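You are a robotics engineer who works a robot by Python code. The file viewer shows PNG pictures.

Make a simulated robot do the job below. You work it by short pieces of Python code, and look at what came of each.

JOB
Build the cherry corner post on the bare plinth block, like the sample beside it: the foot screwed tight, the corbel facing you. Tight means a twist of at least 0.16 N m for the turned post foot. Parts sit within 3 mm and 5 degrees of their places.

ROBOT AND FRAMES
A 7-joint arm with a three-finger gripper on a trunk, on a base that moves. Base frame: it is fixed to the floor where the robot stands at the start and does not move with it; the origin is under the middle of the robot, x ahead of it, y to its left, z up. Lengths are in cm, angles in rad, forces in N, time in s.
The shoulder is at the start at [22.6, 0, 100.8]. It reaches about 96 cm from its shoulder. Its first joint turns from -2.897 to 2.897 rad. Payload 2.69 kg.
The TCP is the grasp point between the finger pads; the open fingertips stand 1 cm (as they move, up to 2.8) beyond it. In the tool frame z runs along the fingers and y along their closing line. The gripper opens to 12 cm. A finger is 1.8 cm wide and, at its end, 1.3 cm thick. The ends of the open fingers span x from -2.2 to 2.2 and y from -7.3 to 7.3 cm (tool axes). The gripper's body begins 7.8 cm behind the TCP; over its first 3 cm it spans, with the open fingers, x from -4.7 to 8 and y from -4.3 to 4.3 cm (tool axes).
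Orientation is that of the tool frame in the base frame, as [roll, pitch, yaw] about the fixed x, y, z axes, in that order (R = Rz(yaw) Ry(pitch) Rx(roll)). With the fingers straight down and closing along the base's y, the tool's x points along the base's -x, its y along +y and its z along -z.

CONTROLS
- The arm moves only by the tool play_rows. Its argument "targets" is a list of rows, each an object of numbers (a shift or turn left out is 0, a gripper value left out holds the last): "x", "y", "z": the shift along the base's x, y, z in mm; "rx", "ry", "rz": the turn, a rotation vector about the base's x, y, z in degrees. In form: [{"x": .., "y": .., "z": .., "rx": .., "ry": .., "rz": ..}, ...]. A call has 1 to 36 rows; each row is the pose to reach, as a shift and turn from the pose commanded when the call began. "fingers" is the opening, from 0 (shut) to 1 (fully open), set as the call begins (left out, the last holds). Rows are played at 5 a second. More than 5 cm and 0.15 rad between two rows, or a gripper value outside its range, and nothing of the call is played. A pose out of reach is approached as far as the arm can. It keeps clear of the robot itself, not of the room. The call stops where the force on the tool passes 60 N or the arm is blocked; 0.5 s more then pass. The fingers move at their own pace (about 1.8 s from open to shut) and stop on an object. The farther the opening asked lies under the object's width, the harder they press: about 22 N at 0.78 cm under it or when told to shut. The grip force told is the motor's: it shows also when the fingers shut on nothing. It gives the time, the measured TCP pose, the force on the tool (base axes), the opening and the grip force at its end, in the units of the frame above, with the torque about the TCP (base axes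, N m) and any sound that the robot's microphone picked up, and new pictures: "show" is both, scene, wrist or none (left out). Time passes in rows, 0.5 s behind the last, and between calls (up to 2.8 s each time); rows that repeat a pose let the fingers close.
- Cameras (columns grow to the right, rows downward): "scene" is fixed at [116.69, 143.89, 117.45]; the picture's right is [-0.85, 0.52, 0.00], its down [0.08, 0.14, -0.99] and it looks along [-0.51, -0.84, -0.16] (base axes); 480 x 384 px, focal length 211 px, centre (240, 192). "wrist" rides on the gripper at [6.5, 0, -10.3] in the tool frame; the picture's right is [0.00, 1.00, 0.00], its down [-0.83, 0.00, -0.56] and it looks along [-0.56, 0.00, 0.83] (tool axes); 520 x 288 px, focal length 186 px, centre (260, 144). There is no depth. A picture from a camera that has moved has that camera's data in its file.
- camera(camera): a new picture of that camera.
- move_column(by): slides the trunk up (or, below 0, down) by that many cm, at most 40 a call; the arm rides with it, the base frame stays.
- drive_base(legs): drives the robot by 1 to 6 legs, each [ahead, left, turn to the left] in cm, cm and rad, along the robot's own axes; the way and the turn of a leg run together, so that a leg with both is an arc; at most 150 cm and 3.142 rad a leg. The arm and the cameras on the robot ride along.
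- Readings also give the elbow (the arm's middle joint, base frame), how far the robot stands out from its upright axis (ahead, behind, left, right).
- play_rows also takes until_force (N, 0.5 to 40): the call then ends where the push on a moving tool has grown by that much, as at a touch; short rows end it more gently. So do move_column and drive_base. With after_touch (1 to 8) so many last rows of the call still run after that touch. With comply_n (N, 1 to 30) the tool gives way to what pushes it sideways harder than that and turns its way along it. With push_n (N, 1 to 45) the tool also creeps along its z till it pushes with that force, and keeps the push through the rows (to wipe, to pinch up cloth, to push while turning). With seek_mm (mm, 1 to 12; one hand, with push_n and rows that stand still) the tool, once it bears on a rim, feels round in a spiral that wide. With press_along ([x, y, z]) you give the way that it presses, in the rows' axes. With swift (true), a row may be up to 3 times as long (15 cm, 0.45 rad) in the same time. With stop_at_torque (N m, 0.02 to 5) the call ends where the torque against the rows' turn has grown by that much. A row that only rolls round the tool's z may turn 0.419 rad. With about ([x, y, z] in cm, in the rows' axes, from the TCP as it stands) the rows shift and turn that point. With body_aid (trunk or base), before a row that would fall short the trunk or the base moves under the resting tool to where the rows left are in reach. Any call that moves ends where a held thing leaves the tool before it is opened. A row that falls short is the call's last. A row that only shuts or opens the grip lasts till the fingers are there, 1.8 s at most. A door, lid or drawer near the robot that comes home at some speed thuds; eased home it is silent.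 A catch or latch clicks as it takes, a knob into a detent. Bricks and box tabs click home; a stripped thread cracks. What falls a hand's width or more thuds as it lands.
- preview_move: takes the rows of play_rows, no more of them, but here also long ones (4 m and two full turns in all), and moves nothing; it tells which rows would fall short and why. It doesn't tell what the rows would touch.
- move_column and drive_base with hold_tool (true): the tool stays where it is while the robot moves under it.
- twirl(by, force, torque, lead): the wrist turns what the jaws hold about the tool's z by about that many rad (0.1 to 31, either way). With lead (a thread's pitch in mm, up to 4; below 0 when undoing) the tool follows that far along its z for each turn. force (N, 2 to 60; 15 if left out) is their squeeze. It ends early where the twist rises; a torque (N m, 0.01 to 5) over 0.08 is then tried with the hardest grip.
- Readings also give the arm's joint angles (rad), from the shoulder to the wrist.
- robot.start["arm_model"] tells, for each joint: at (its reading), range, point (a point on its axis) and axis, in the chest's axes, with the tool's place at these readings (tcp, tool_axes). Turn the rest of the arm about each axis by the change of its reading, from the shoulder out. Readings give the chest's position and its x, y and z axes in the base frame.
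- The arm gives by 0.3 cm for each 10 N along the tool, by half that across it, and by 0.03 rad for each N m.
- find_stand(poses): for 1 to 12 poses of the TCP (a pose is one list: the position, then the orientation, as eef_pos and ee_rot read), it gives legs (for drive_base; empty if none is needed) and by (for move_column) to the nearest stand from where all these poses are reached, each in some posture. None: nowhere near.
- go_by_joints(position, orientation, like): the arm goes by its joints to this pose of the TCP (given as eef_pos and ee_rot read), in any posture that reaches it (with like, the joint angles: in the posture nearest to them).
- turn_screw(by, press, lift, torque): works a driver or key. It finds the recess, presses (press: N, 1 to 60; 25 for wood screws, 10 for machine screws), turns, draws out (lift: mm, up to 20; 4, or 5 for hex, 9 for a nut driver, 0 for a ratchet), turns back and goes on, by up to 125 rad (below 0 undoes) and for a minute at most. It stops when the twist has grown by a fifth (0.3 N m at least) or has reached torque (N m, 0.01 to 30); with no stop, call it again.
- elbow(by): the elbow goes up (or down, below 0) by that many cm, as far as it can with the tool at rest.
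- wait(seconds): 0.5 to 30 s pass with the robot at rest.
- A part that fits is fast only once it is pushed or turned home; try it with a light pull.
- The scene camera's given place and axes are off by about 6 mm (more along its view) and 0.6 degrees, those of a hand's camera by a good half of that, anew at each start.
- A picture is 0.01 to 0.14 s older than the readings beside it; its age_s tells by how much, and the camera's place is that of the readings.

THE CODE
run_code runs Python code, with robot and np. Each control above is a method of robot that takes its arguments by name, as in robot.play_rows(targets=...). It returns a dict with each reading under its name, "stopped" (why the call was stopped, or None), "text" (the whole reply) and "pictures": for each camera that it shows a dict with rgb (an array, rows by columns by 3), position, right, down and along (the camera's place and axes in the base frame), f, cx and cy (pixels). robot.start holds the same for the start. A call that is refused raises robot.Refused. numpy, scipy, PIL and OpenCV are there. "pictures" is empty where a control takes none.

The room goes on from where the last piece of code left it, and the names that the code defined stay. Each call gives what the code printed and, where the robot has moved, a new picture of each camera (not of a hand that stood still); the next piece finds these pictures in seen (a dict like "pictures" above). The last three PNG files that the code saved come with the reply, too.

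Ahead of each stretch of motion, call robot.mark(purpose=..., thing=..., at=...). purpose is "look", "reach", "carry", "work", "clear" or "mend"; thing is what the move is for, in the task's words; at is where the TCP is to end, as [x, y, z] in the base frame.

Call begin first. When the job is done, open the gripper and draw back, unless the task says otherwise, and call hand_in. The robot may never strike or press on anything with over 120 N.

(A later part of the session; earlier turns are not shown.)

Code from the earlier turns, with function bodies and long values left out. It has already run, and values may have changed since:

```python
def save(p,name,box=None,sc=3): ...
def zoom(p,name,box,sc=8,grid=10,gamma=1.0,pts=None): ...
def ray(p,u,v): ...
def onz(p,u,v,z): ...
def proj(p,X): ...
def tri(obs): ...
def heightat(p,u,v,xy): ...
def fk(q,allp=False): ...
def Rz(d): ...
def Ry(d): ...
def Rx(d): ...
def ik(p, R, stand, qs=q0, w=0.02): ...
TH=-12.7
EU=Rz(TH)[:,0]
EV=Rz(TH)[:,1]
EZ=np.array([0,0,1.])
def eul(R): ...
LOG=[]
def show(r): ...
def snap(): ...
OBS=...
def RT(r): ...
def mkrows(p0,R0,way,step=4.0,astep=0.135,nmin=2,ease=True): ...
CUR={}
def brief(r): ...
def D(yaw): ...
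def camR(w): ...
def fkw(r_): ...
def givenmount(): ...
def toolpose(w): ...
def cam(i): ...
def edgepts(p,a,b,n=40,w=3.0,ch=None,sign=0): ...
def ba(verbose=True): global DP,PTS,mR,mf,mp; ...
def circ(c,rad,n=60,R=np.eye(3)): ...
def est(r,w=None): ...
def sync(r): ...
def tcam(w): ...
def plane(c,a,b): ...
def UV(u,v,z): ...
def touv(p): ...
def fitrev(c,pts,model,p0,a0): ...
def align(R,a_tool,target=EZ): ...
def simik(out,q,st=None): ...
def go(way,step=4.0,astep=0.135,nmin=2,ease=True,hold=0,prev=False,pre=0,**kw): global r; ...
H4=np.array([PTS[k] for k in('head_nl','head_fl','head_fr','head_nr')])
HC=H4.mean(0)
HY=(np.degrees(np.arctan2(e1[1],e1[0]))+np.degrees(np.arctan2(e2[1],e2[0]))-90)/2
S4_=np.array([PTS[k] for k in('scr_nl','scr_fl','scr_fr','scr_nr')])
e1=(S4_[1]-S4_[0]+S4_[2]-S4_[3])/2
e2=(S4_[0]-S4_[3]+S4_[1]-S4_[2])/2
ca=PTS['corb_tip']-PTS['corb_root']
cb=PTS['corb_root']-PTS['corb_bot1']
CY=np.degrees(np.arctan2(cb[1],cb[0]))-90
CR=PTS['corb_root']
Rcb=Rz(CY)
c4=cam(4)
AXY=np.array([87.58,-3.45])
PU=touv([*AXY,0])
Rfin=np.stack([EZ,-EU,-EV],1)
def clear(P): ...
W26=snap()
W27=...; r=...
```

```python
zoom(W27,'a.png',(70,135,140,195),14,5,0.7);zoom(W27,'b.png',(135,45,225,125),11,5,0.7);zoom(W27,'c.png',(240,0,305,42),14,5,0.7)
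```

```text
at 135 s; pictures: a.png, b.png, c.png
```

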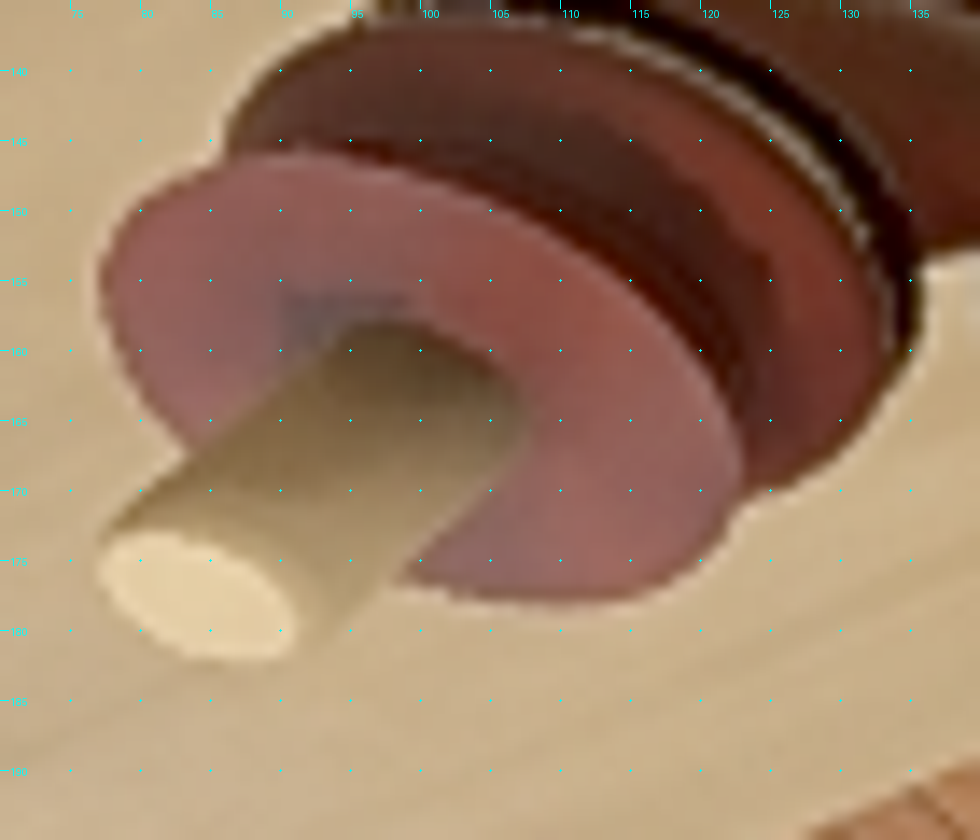

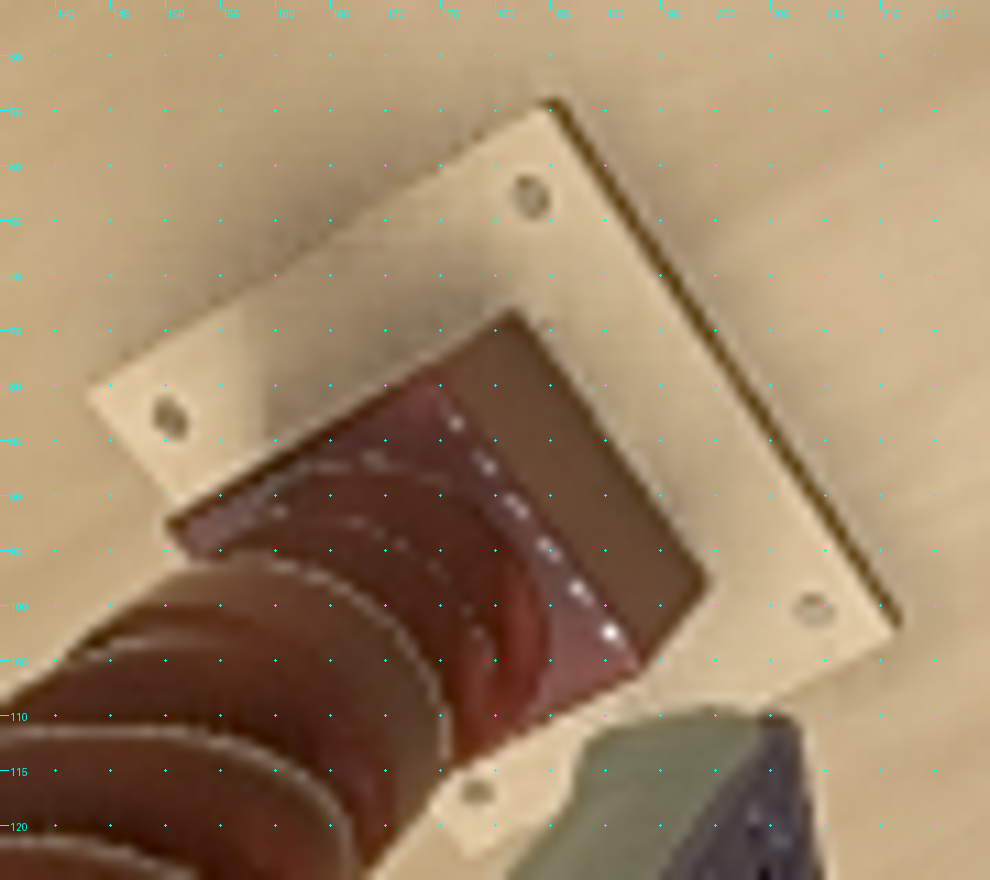

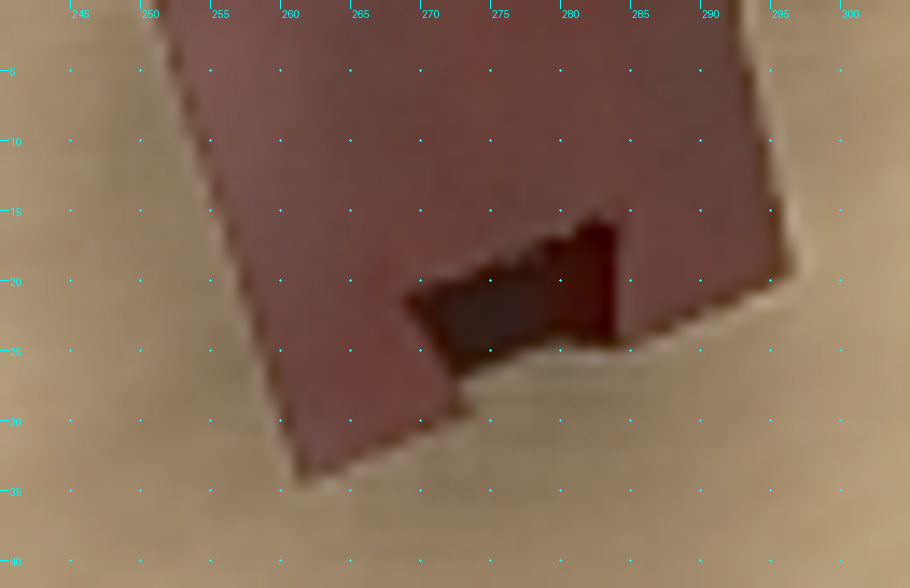

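```python
OBS['scr_fl'].update({22:(228.3,45.5),26:(229.4,45.4),27:(150.5,83.1)});OBS['scr_fr'].update({22:(270.3,21.3),26:(271.2,20.9),27:(183.2,62.9)});OBS['scr_nr'].update({22:(288.6,67.8),26:(289.6,67.4),27:(208.9,100.2)});OBS['scr_nl'][27]=(178.4,116.9)
OBS['speg']={26:(261.2,111),27:(84.2,177.6)};OBS['stop']={26:(261.2,101),27:(101,163.3)}
OBS['head_nl'][27]=(261.2,34.8);OBS['head_nr'][27]=(296.8,19.8)
ba(False)
for k in('speg','stop','peg2','scr_nl','scr_fr'):print(k,PTS[k])
H4=np.array([PTS[k] for k in('head_nl','head_fl','head_fr','head_nr')]);HC=H4.mean(0);print(HC)
c27=cam(27);print([onz(c27,*OBS[k][27],PTS[k][2])-PTS[k] for k in('scr_fl','scr_nr','head_nl','head_nr')])
ST=(26.57,-32.47,-12.7,103.11)
Rh=Rz(HY)@Ry(-10)@D(180);Rhp=Rz(TH)@Ry(-10)@D(180)
Gh=np.array([HC[0],HC[1],83.4])
out=go([(Gh+[0,0,6],Rh),(Gh,Rh),(Gh+[0,5,15],Rh),([*AXY,114],Rhp)],prev=True);simik(out[::3]+out[-1:],np.array(r['joint angles']))
```

```text
mount [  6.24  -0.25 -10.05] dR [-0.19  0.24 -0.12] f 186.06 sd [0.04 0.01 0.11] [0.04 0.07 0.05] pad [4.6  0.89 1.   0.04 0.23] [2.39 0.99] rms 0.52
speg [ 87.62  -3.41 103.5 ]
stop [ 87.58  -3.4  101.07]
peg2 [87.6  -3.47 87.63]
scr_nl [84.07  2.12 75.12]
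scr_fr [91.16 -9.09 75.07]
[ 86.58 -29.12  84.81]
[array([-0.06, -0.01,  0.  ]), array([ 0.01, -0.06,  0.  ]), array([-0.05,  0.05,  0.  ]), array([-0.07, -0.03,  0.  ])]
20 every row is in reach
0.0 [-1.7   1.89  1.01  2.    1.03  1.89 -0.03] elbow [ 54.14   7.89 116.1 ] wrist [ 85.07  -4.89 129.82]
0.0 [-1.64  1.79  1.19  2.17  1.22  1.64 -0.34] elbow [ 56.44   9.17 112.19] wrist [ 87.31  -8.08 119.83]
0.0 [-1.65  1.64  1.45  2.3   1.52  1.46 -0.53] elbow [ 56.14  10.2  106.15] wrist [ 86.82  -8.85 108.21]
0.0 [-1.69  1.69  1.32  2.25  1.4   1.53 -0.46] elbow [ 54.89   9.96 108.23] wrist [ 86.41  -7.04 113.34]
0.0 [-1.73  1.79  1.1   2.05  1.2   1.7  -0.31] elbow [ 53.13   9.05 112.33] wrist [ 85.34  -2.28 124.27]
0.0 [-1.77  1.85  1.03  1.78  1.17  1.84 -0.13] elbow [ 52.     8.18 114.85] wrist [ 83.95   5.15 131.55]
0.0 [-1.75  1.92  1.04  1.43  1.22  1.94  0.12] elbow [ 52.8    7.42 117.06] wrist [ 82.34  14.55 136.67]
0.0 [-1.74  1.93  1.05  1.38  1.23  1.95  0.16] elbow [ 53.11   7.32 117.33] wrist [ 82.11  15.9  137.18]
at 135 s; pictures: scene, wrist
```

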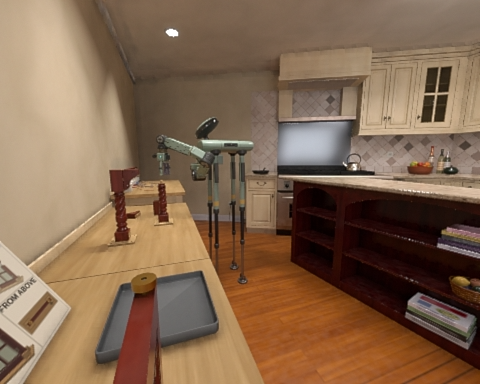

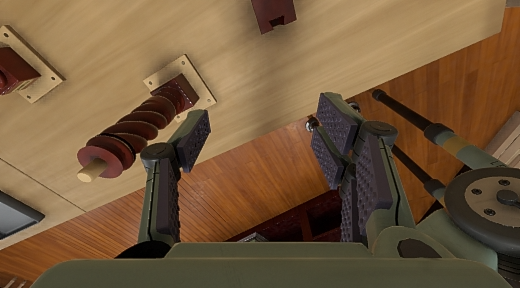

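```python
robot.mark(purpose='reach',thing='head block',at=[float(x) for x in Gh])
go([(Gh+[0,0,8],Rh),(Gh,Rh)],step=3.3)
W28=snap();print(est(r)[1],CUR['p']);zoom(W28,'a.png',(190,90,340,210),7,5,0.7)
if not r['stopped'] and np.linalg.norm(r['wrist_force'])<3 and np.linalg.norm(est(r)[1]-Gh)<.4:
    r=robot.play_rows(targets=[{}],fingers=0.0);print(brief(r));W29=snap();zoom(W29,'b.png',(190,90,340,210),7,5,0.7)
```

```text
10 rows
clock: 137.7
eef_pos: [86.5, -29.24, 83.48]
ee_rot: [3.141, -0.172, -0.347]
wrist_force: [-0.6, -0.4, -0.4]
ft_torque: [0.03, 0.02, 0.02]
finger_gap: 7.79
finger_force: 0.0
joint angles: [-1.656, 1.719, 1.532, 2.307, 1.522, 1.351, -0.536]
elbow: [56.71, -2.24, 109.03]
joints allow a turn about the tool's z of: [3.491, -2.443]
chest position: [38.86, -35.26, 103.11]
LOG 28
[ 86.53 -29.23  83.4 ] [ 86.58 -29.12  83.4 ]
clock: 138.9
eef_pos: [86.52, -29.12, 83.45]
ee_rot: [-3.14, -0.173, -0.348]
wrist_force: [-0.5, 0.6, 0.0]
mean force: [0.06, 0.07, 0.1]
ft_torque: [0.0, 0.0, -0.01]
finger_gap: 5.58
finger_force: 21.5
joint angles: [-1.658, 1.719, 1.531, 2.307, 1.524, 1.351, -0.534]
elbow: [56.78, -2.41, 108.84]
joints allow a turn about the tool's z of: [3.491, -2.443]
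chest position: [38.87, -35.26, 103.11]
LOG 29
at 139 s; pictures: scene, wrist, a.png, b.png
```

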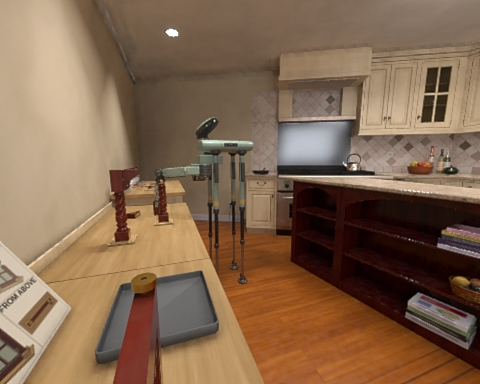

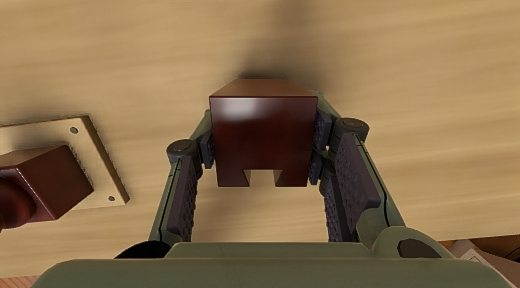

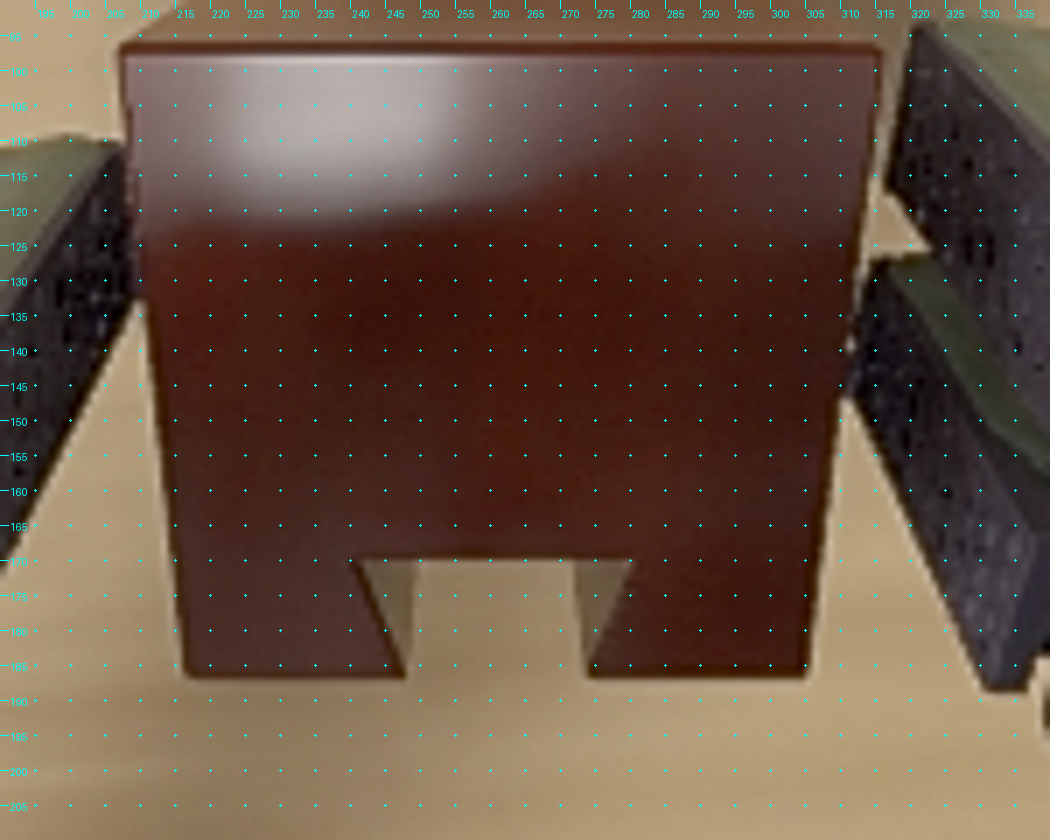

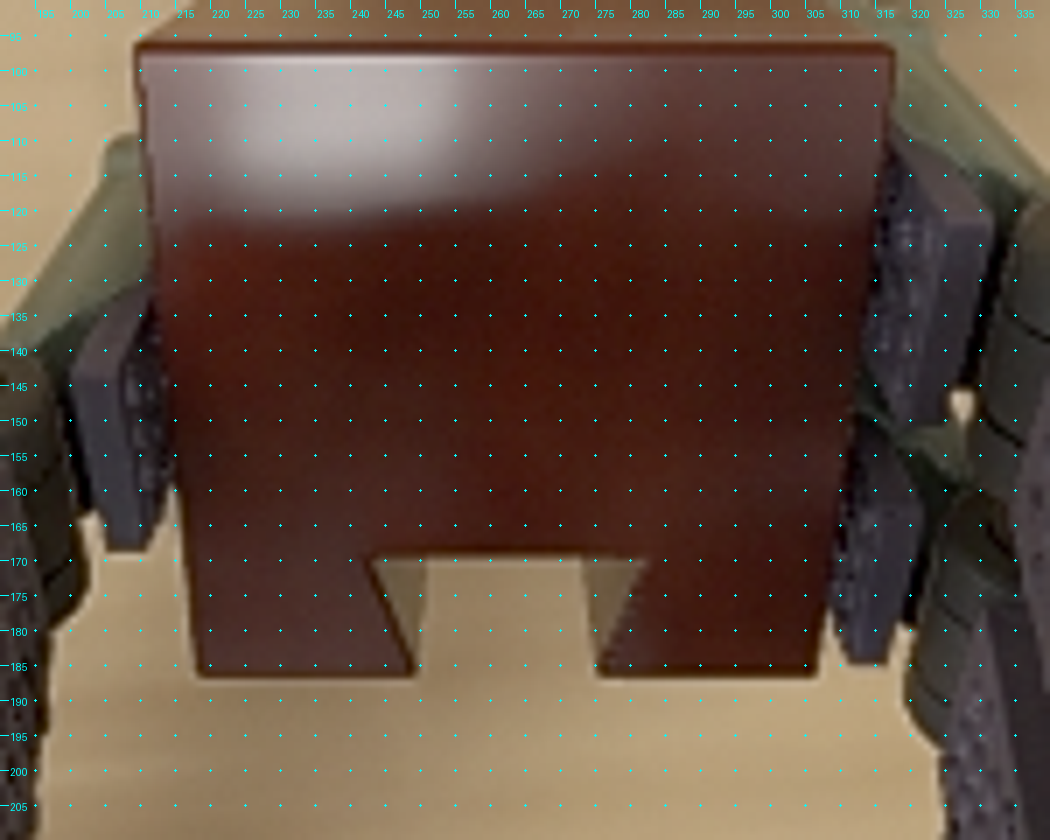

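```python
c29=cam(29)
for z in (84.75,84.85):
    Q=np.array([onz(c29,u,v,z) for u,v in [(218,186.8),(209,96),(318,96),(306.8,186.8)]]);Sl=np.array([onz(c29,u,v,z) for u,v in [(242.7,169.5),(282.3,169.5),(249.8,186.8),(275,186.8)]])
    print(Q.mean(0),[round(np.linalg.norm(Q[i]-Q[i-1]),2) for i in range(4)],((Sl-Q.mean(0))@Rz(HY))[:,:2].round(2).tolist())
R29,p29=toolpose(W29);hb=R29.T@(np.array([*Q.mean(0)[:2],74.05])-p29);ht=R29.T@(np.array([*Q.mean(0)[:2],84.8])-p29);print(hb,ht,p29)
PG=np.array([87.6,-3.42,103.5])
Tp=PG+[0,0,0.9]-Rhp@hb;print(Tp)
robot.mark(purpose='carry',thing='head block',at=[float(Tp[0]),float(Tp[1]),110.4])
way=[(Gh+[0,0.5,4],Rh),(Gh+[0.3,9,24],Rz(-15)@Ry(-10)@D(180)),(Tp+[-0.2,-7.5,0.2],Rhp),(Tp,Rhp)]
go(way,step=3.3,prev=True)
go(way,step=3.3)
W30=snap();print(est(r)[1],CUR['p']);zoom(W30,'a.png',(190,30,340,210),6,5,0.7);zoom(LOG[-1][2],'b.png',(135,150,195,230),12,5,0.8)
```

```text
[ 86.61 -29.12  84.75] [np.float64(5.6), np.float64(5.61), np.float64(5.56), np.float64(5.62)] [[-1.55, 1.2], [-1.54, -1.19], [-2.81, 0.8], [-2.81, -0.79]]
[ 86.65 -29.14  84.85] [np.float64(5.54), np.float64(5.55), np.float64(5.5), np.float64(5.56)] [[-1.53, 1.19], [-1.52, -1.17], [-2.78, 0.79], [-2.78, -0.79]]
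[-1.52  0.    9.28] [ 0.33 -0.01 -1.31] [ 86.55 -29.11  83.45]
[ 87.49  -3.39 113.8 ]
15 every row is in reach
15 rows
clock: 142.4
eef_pos: [87.54, -3.25, 113.75]
ee_rot: [-3.141, -0.18, -0.22]
wrist_force: [0.1, 0.1, -2.3]
ft_torque: [-0.01, 0.03, -0.02]
finger_gap: 5.58
finger_force: 21.9
joint angles: [-1.761, 1.939, 1.072, 1.395, 1.21, 1.922, 0.166]
elbow: [52.73, -4.43, 117.45]
joints allow a turn about the tool's z of: [2.793, -0.175]
chest position: [38.88, -35.25, 103.06]
LOG 30
[ 87.47  -3.36 113.65] [ 87.49  -3.39 113.8 ]
at 142 s; pictures: scene, wrist, a.png, b.png
```

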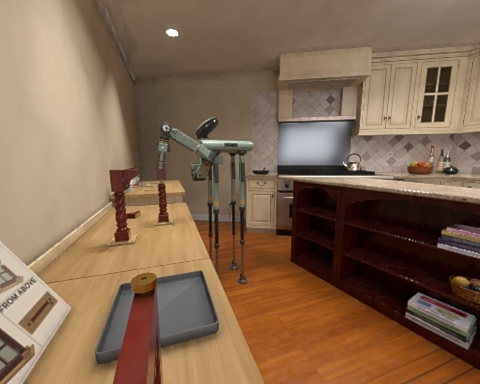

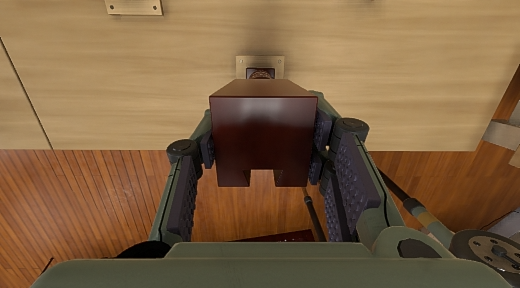

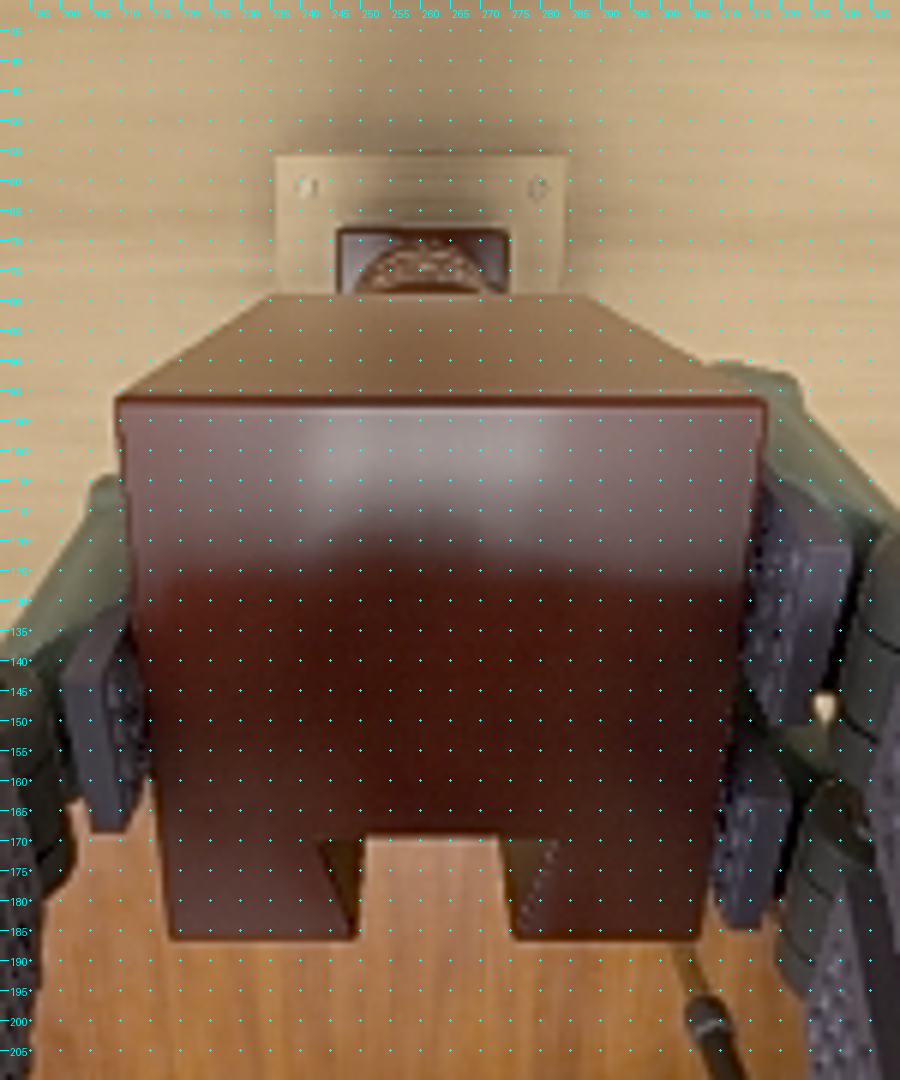

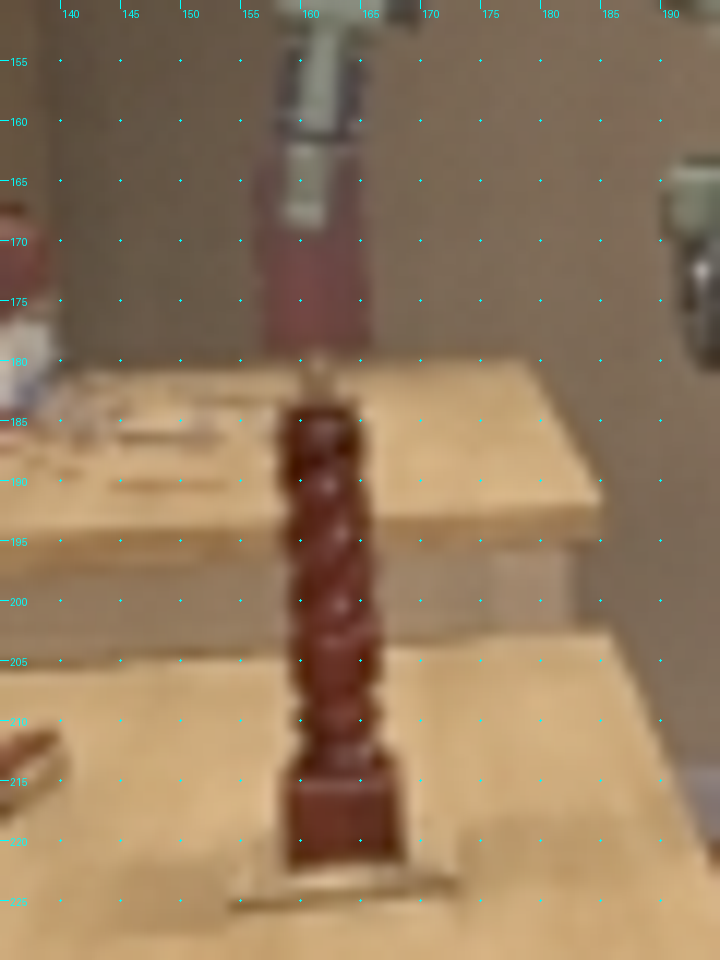

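```python
R30,p30=toolpose(W30);c30=cam(30);now=p30+R30@hb
print(now,[onz(c30,*uv,75.08)-PTS[k] for k,uv in(('scr_fl',(241.2,61.1)),('scr_fr',(279.6,61.1)))])
d=(PG-now)*[.6,.6,0];print(d)
if np.linalg.norm(d)<.2:
    T1=CUR['p']+d
    go([(T1-[0,0,.3],Rhp),(T1-[0,0,3.9],Rhp)],step=0.3,ease=False,until_force=7)
    W31=snap();R_,p_=est(r);print(p_,'bottom',p_+R_@hb);zoom(W31,'a.png',(190,30,340,210),5,5,0.7)
```

```text
[ 87.56  -3.46 104.34] [array([ 0.01, -0.13, -0.01]), array([ 0.11, -0.11,  0.01])]
[ 0.02  0.02 -0.  ]
14 rows
clock: 145.6
eef_pos: [87.44, -3.38, 110.73]
ee_rot: [-3.141, -0.18, -0.22]
wrist_force: [-0.5, -0.8, 0.0]
ft_torque: [0.0, 0.04, 0.04]
finger_gap: 5.58
finger_force: 21.2
joint angles: [-1.785, 1.892, 1.091, 1.473, 1.23, 1.88, 0.143]
elbow: [51.97, -3.89, 115.97]
joints allow a turn about the tool's z of: [2.793, -0.698]
chest position: [38.87, -35.26, 103.06]
stopped in row 14: the force on the tool changed by as much as was asked; the commanded pose now lies on the row's line, as far along as the tool got
LOG 31
[ 87.48  -3.39 110.63] bottom [ 87.62  -3.43 101.23]
at 146 s; pictures: scene, wrist, a.png
```

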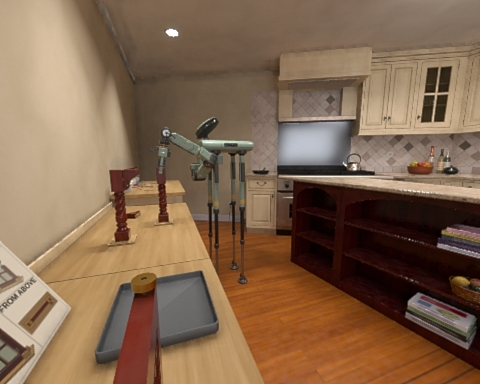

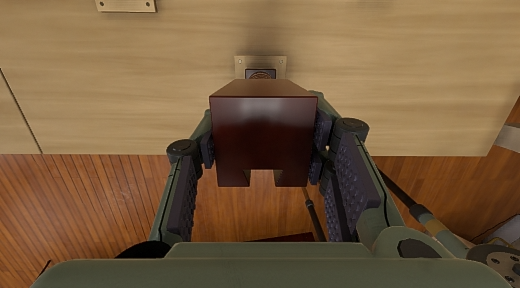

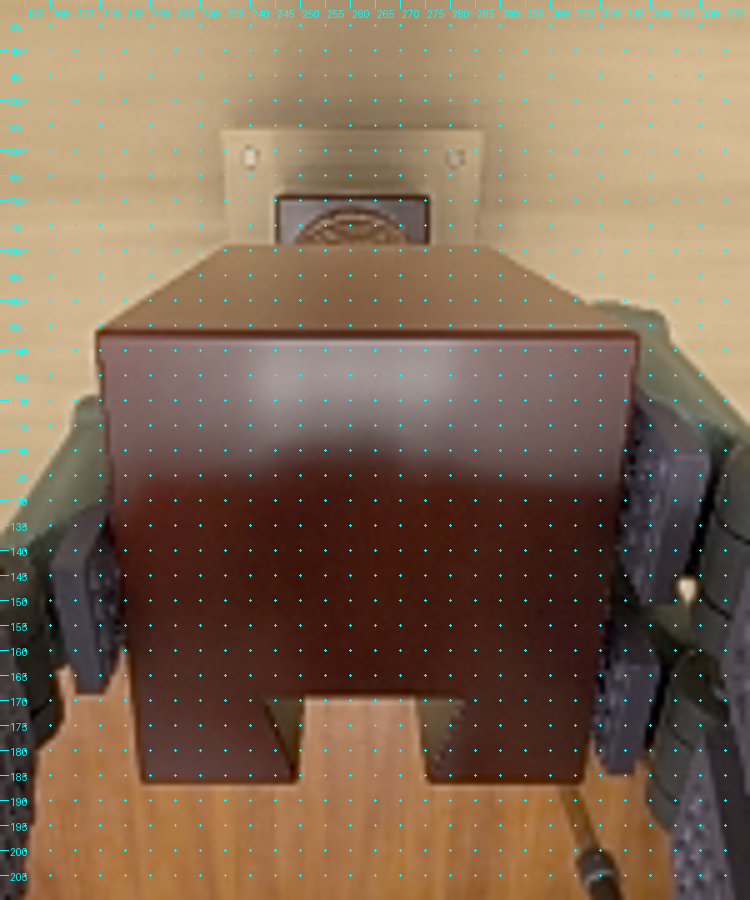

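```python
robot.mark(purpose='work',thing='head block',at=[87.48,-3.39,110.45])
r=robot.play_rows(targets=[{'z':z} for z in (-3,-6,-9,-9)]);print(brief(r));R_,p_=est(r);print(p_,'bottom',p_+R_@hb,'top',p_+R_@ht)
W32=snap();zoom(W32,'a.png',(190,30,340,210),5,5,0.7);zoom(LOG[-1][2],'b.png',(100,155,195,250),10,5,0.8)
```

```text
clock: 146.5
eef_pos: [87.34, -3.51, 110.72]
ee_rot: [-3.139, -0.186, -0.221]
wrist_force: [1.2, -0.6, 16.2]
ft_torque: [-0.05, -0.02, 0.0]
finger_gap: 5.58
finger_force: 21.8
joint angles: [-1.789, 1.888, 1.089, 1.48, 1.232, 1.873, 0.141]
elbow: [51.64, -3.77, 115.84]
joints allow a turn about the tool's z of: [2.793, -0.873]
chest position: [38.74, -35.23, 103.25]
[ 87.48  -3.41 110.69] bottom [ 87.69  -3.43 101.29] top [ 87.56  -3.42 112.04]
LOG 32
at 147 s; pictures: scene, wrist, a.png, b.png
```

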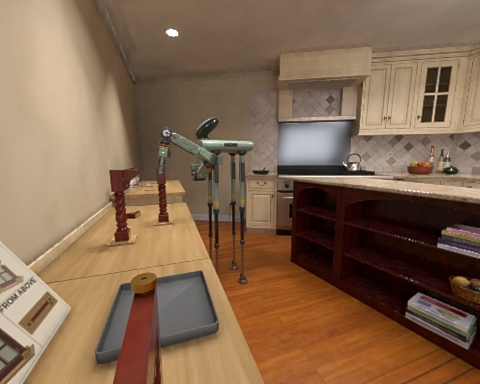

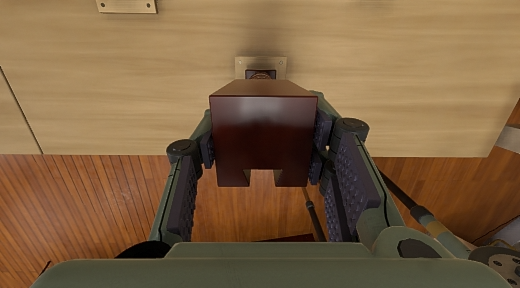

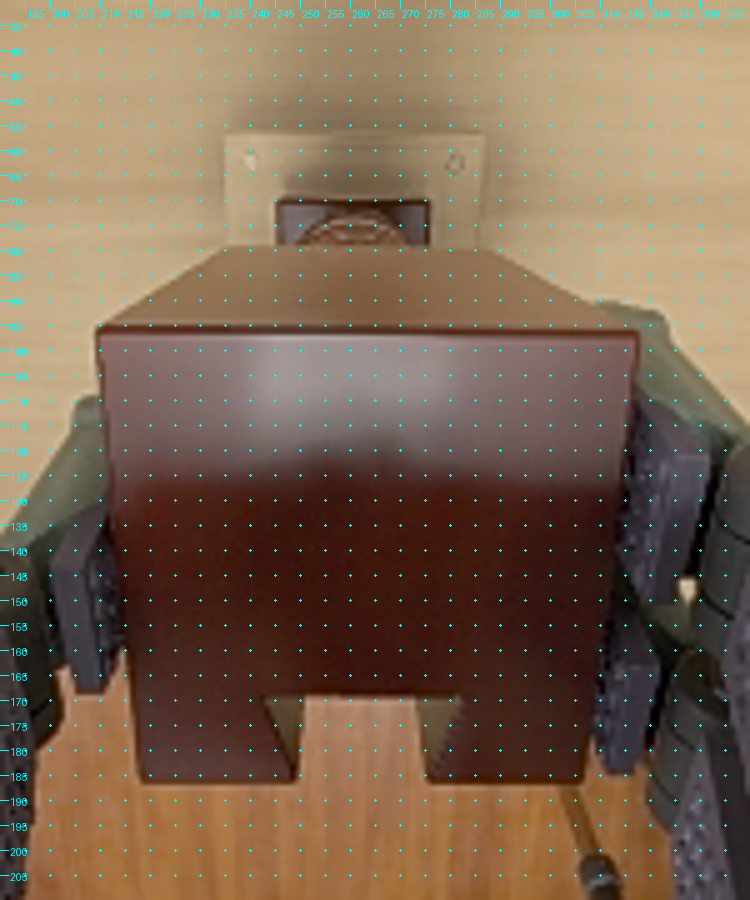

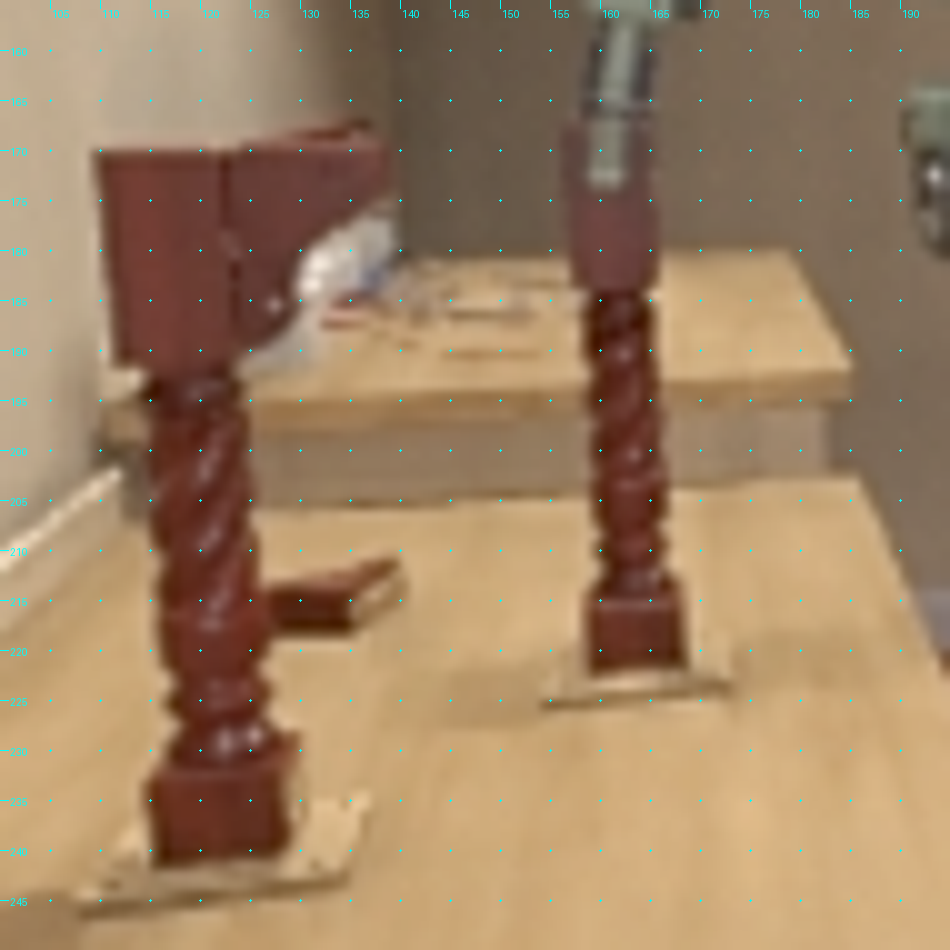

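```python
r=robot.play_rows(targets=[{'z':z} for z in (-4,-8,-8)]);print(brief(r));R_,p_=est(r);print(p_,'bottom',p_+R_@hb,'top',p_+R_@ht)
W33=snap();zoom(W33,'a.png',(190,30,340,210),5,5,0.7)
```

```text
clock: 147.3
eef_pos: [87.44, -3.49, 109.97]
ee_rot: [-3.138, -0.188, -0.221]
wrist_force: [0.6, 0.6, 18.4]
ft_torque: [0.01, -0.03, 0.05]
finger_gap: 5.58
finger_force: 22.0
joint angles: [-1.796, 1.876, 1.094, 1.501, 1.241, 1.861, 0.136]
elbow: [51.82, -3.58, 115.39]
joints allow a turn about the tool's z of: [2.793, -0.873]
chest position: [38.73, -35.23, 103.23]
[ 87.47  -3.41 109.94] bottom [ 87.71  -3.42 100.54] top [ 87.55  -3.43 111.29]
LOG 33
at 147 s; pictures: scene, wrist, a.png
```

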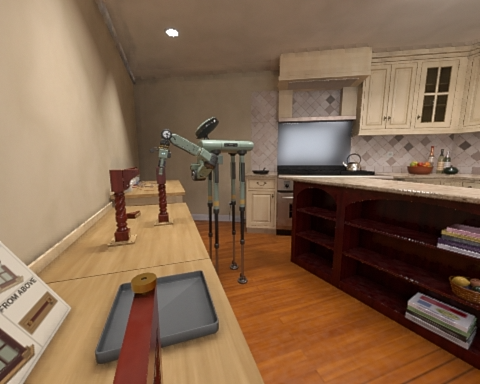

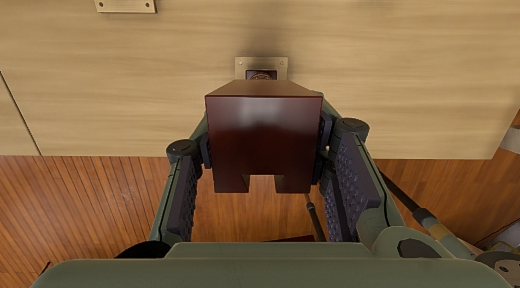

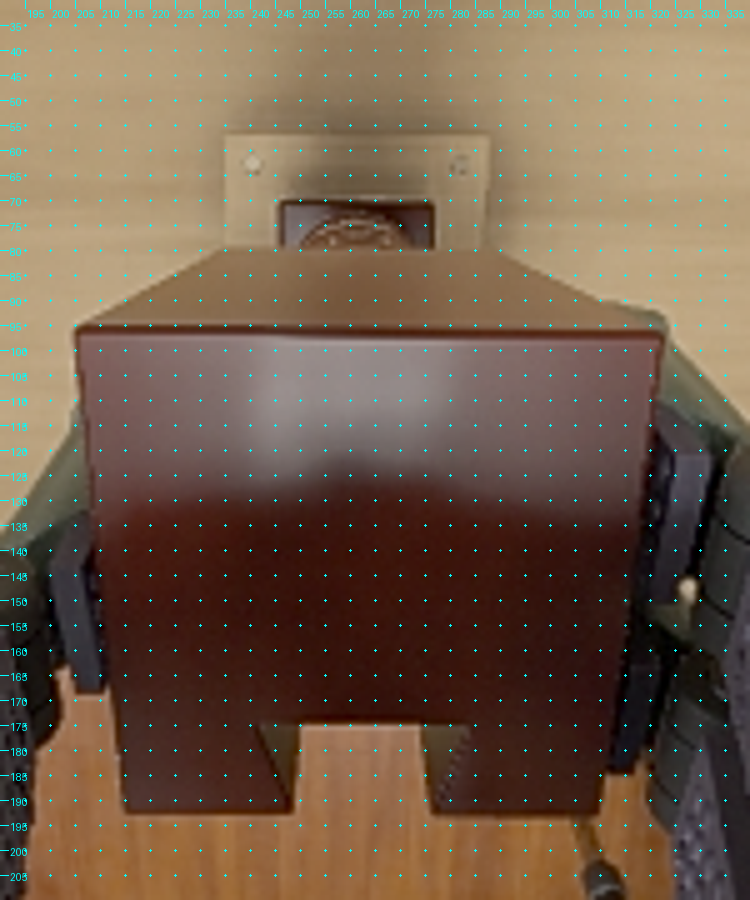

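```python
r=robot.play_rows(targets=[{'z':z} for z in (6,11,13.5,13.5,13.5)]);print(brief(r));sync(r);print(CUR['p'])
```

```text
clock: 148.4
eef_pos: [87.39, -3.32, 110.37]
ee_rot: [3.14, -0.177, -0.221]
wrist_force: [-0.4, -0.6, -1.2]
mean force: [-0.33, -0.07, -1.7]
ft_torque: [-0.01, 0.02, 0.03]
finger_gap: 5.58
finger_force: 22.1
joint angles: [-1.789, 1.887, 1.094, 1.478, 1.232, 1.876, 0.143]
elbow: [51.8, -3.61, 115.9]
joints allow a turn about the tool's z of: [2.793, -0.698]
chest position: [38.91, -35.11, 103.21]
[ 87.49  -3.23 110.35]
at 148 s; pictures: scene, wrist
```

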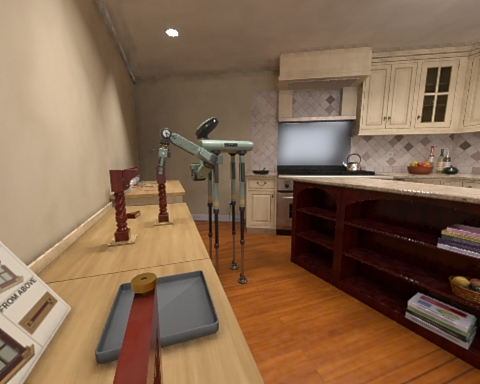

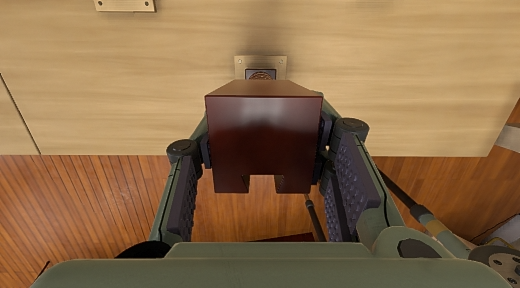

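```python
r=robot.play_rows(targets=[{'z':-3,'y':-0.8},{'z':-5,'y':-1.3}]);print(r['eef_pos'],r['wrist_force']);sync(r)
CR=PTS['corb_root'].copy();CR[2]=77.65
Gc=CR+Rcb@[2.95,-0.5,0];Gc[2]=76.8;Rgc=D(CY+270);print(Gc,touv(Gc))
way=[(UV(95,PU[1]-0.2,110.8),Rz(TH)@Ry(-7)@D(180)),(UV(101,3,104),D(195)),(Gc+[0,0,9],D(240)),(Gc+[0,0,4.5],Rgc)]
out=go(way,step=3.6,prev=True);q=np.array(r['joint angles'])
for p,R in out:
    q,e,P=ik(p,R,ST,q,0.05);print(round(e,2),touv(p),q,clear(P))
```

```text
[87.55, -3.5, 109.98] [-0.1, 0.6, -1.0]
[105.7  -26.45  76.8 ] [108.93  -2.57  76.8 ]
16 every row is in reach
0.0 [ 88.24  16.27 110.33] [-1.72  1.9   1.12  1.41  1.25  1.88  0.15] 20.0
0.0 [ 92.16  16.37 110.73] [-1.6   1.93  1.18  1.28  1.27  1.89  0.17] 18.5
0.0 [ 94.84  15.79 110.8 ] [-1.51  1.95  1.21  1.2   1.29  1.9   0.17] 17.5
0.0 [ 96.27  14.07 110.39] [-1.47  1.96  1.24  1.21  1.28  1.9   0.03] 17.1
0.0 [ 97.64  11.01 109.15] [-1.44  1.97  1.26  1.28  1.26  1.89 -0.16] 16.7
0.0 [ 98.95   7.48 107.37] [-1.41  1.96  1.29  1.36  1.23  1.86 -0.37] 16.4
0.0 [100.21   4.38 105.34] [-1.37  1.96  1.33  1.41  1.22  1.84 -0.55] 16.1
0.0 [101.42   2.5  103.31] [-1.34  1.95  1.37  1.44  1.21  1.81 -0.71] 15.6
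0.0 [102.93   1.09 100.92] [-1.3   1.93  1.41  1.46  1.22  1.76 -0.87] 15.1
0.0 [104.63  -0.16  98.1 ] [-1.26  1.91  1.46  1.46  1.24  1.71 -1.03] 14.5
0.0 [106.31  -1.2   95.  ] [-1.21  1.88  1.51  1.46  1.27  1.66 -1.18] 13.9
0.0 [107.74  -1.98  91.71] [-1.17  1.84  1.56  1.45  1.3   1.61 -1.32] 13.7
0.0 [108.68  -2.45  88.38] [-1.15  1.81  1.61  1.45  1.33  1.56 -1.46] 13.6
0.0 [108.93  -2.57  85.09] [-1.14  1.77  1.65  1.46  1.36  1.51 -1.58] 13.4
0.0 [108.93  -2.57  82.53] [-1.14  1.74  1.69  1.47  1.39  1.48 -1.64] 13.3
0.0 [108.93  -2.57  81.3 ] [-1.14  1.73  1.7   1.47  1.4   1.46 -1.67] 13.2
at 149 s; pictures: scene, wrist
```

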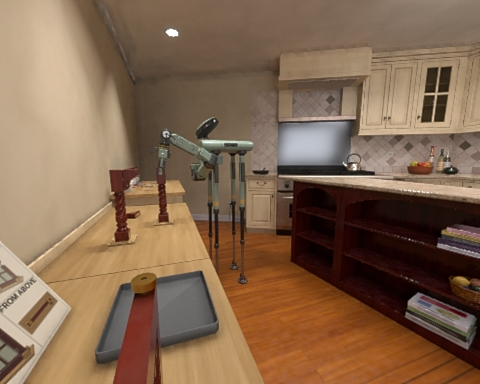

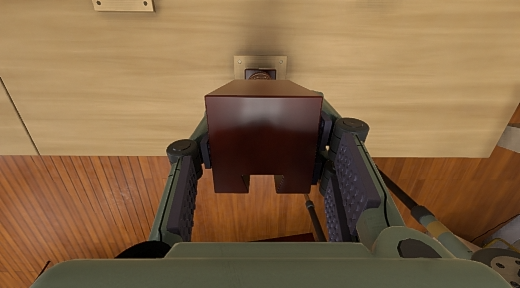

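```python
robot.mark(purpose='reach',thing='corbel',at=[float(x) for x in Gc])
go(way,step=3.6,pre=3,fingers=0.88)
W34=snap();print(est(r)[1],CUR['p']);zoom(W34,'a.png',(170,60,360,200),7,5,0.7);zoom(LOG[-1][2],'b.png',(100,155,195,250),10,5,0.8)
```

```text
19 rows
clock: 154.3
eef_pos: [105.79, -26.84, 81.18]
ee_rot: [-3.139, 0.004, 1.136]
wrist_force: [-0.5, 0.5, -0.1]
ft_torque: [-0.02, 0.01, 0.03]
finger_gap: 10.62
finger_force: 0.1
joint angles: [-1.129, 1.744, 1.724, 1.466, 1.377, 1.442, -1.665]
elbow: [73.08, -11.58, 108.86]
joints allow a turn about the tool's z of: [4.538, -1.571]
chest position: [38.91, -35.12, 103.21]
LOG 34
[105.72 -26.66  81.22] [105.7  -26.45  81.3 ]
at 154 s; pictures: scene, wrist, a.png, b.png
```

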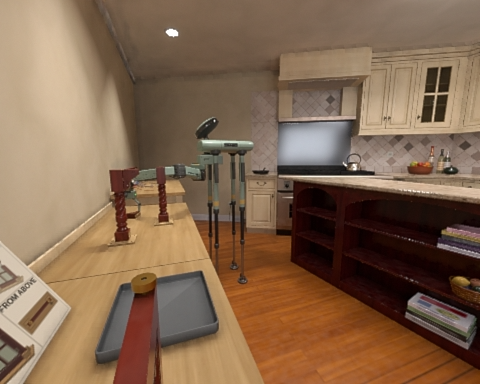

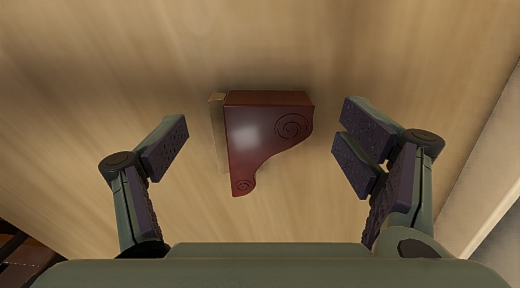

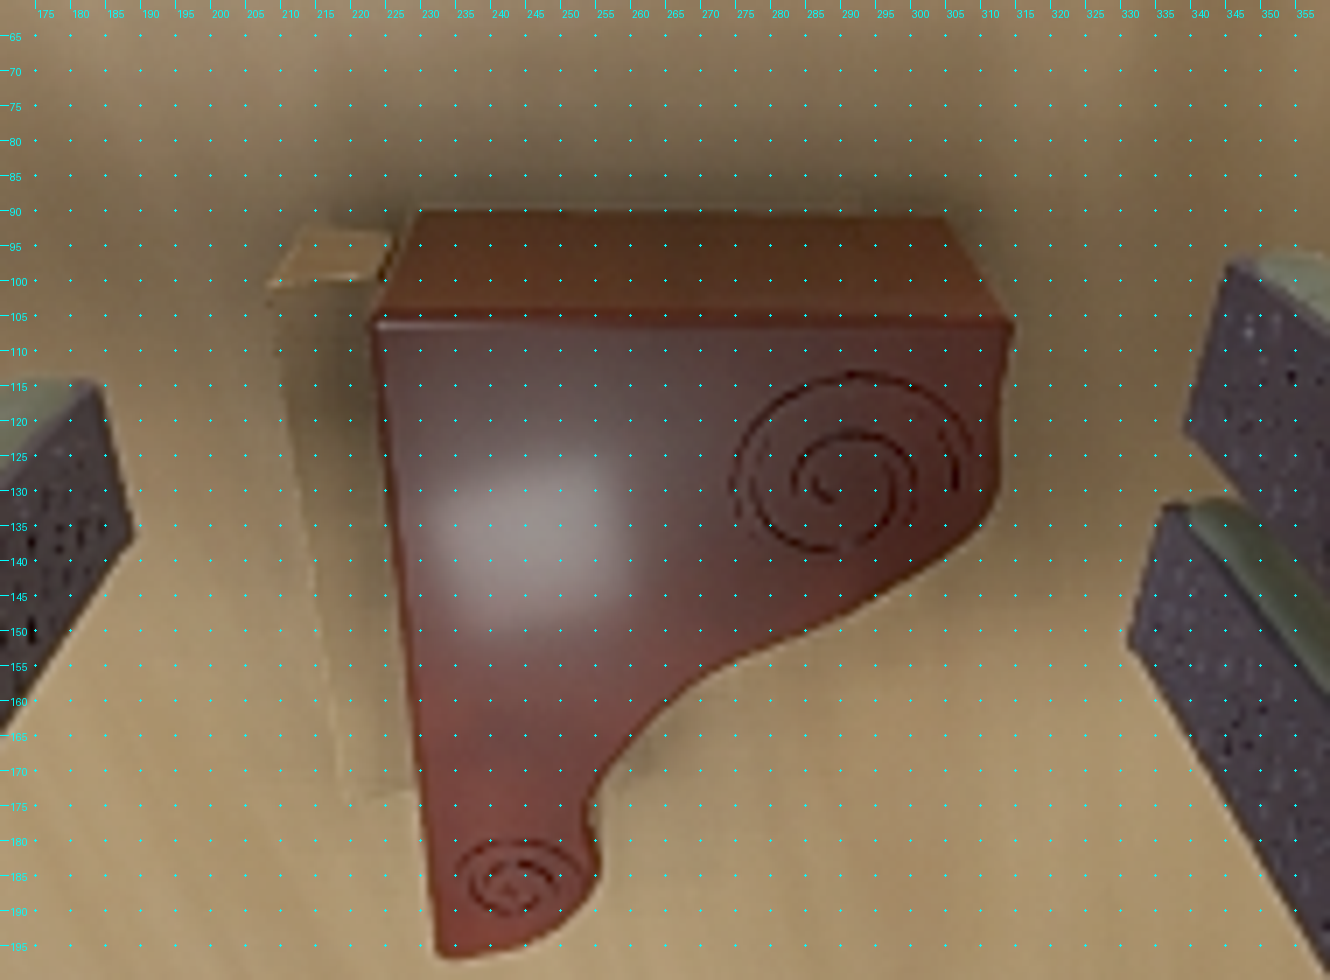

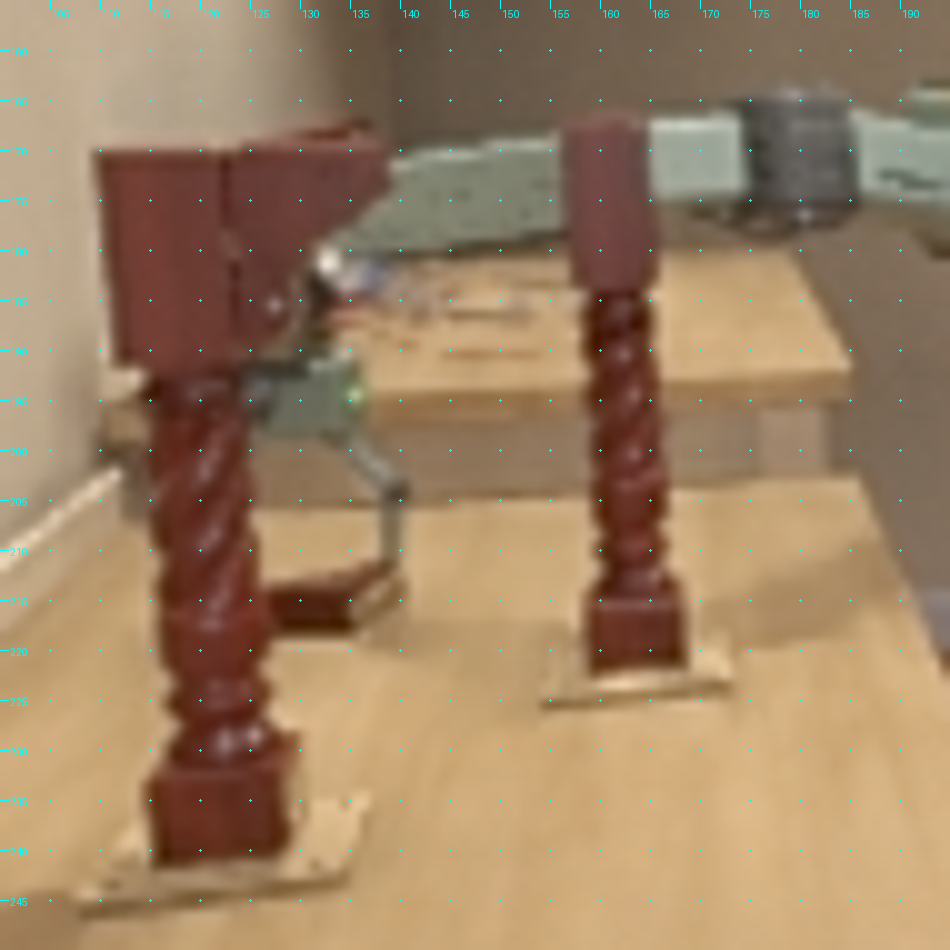

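```python
OBS['corb_root'][34]=(222.7,105.3);OBS['corb_tip'][34]=(315.1,106);OBS['corb_bot1'][34]=(232.3,197)
ba(False);c34=cam(34)
for k in('corb_root','corb_tip','corb_bot1','corb_bot0'):print(k,PTS[k])
zt=77.7
O=onz(c34,222.7,105.3,zt);T_=onz(c34,315.1,106,zt);B_=onz(c34,232.3,197,zt);print(O,T_,B_,np.degrees(np.arctan2(*(T_-O)[1::-1])),np.degrees(np.arctan2(*(O-B_)[1::-1]))-90)
bdir=Rcb[:,1]
def onplane(c,u,v,P0,n):
    o,d=ray(c,u,v);return o+d*((P0-o)@n)/(d@n)
for n,uv in dict(rootlow=(229.7,89.9),tiplow=(305,90.6),t1=(207.7,101),t2=(213.3,92.4),t3=(223.6,99.2),t4=(226.6,93.4)).items(): print(n,Rcb.T@(onplane(c34,*uv,O,bdir)-O))
print(np.array([Rcb.T@(onz(c34,u,v,zt)-O) for u,v in [(315.1,106),(313,118),(313,127),(312,132),(309.5,136),(232.3,197)]]))
print('tongue end',Rcb.T@(onz(c34,219.3,174.3,zt-.7)-O), 'low corners at table', onz(c34,229.7,89.9,74.05)-O,onz(c34,305,90.6,74.05)-T_)
```

```text
mount [  6.22  -0.25 -10.03] dR [-0.19  0.25 -0.13] f 186.08 sd [0.04 0.01 0.11] [0.04 0.07 0.05] pad [4.59 0.89 1.   0.03 0.22] [2.37 0.98] rms 0.54
corb_root [103.23 -24.7   77.69]
corb_tip [109.65 -27.69  77.71]
corb_bot1 [ 98.79 -34.17  77.68]
corb_bot0 [ 98.87 -34.1   74.03]
[103.22 -24.59  77.7 ] [109.65 -27.6   77.7 ] [ 98.75 -34.04  77.7 ] -25.0841238142147 -25.345051666623377
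rootlow [ 0.02  0.   -3.76]
tiplow [ 7.07 -0.   -3.73]
t1 [-1.36  0.   -0.88]
t2 [-1.35 -0.   -3.01]
t3 [-0.15  0.   -1.31]
t4 [-0.12  0.   -2.77]
[[  7.1   -0.     0.  ]
 [  7.1   -1.02   0.  ]
 [  7.24  -1.83   0.  ]
 [  7.23  -2.3    0.  ]
 [  7.08  -2.7    0.  ]
 [ -0.05 -10.45   0.  ]]
tongue end [-1.28 -7.81 -0.7 ] low corners at table [ 0.05  0.01 -3.65] [-0.03  0.04 -3.65]
at 154 s; pictures: none, as the robot has not moved
```

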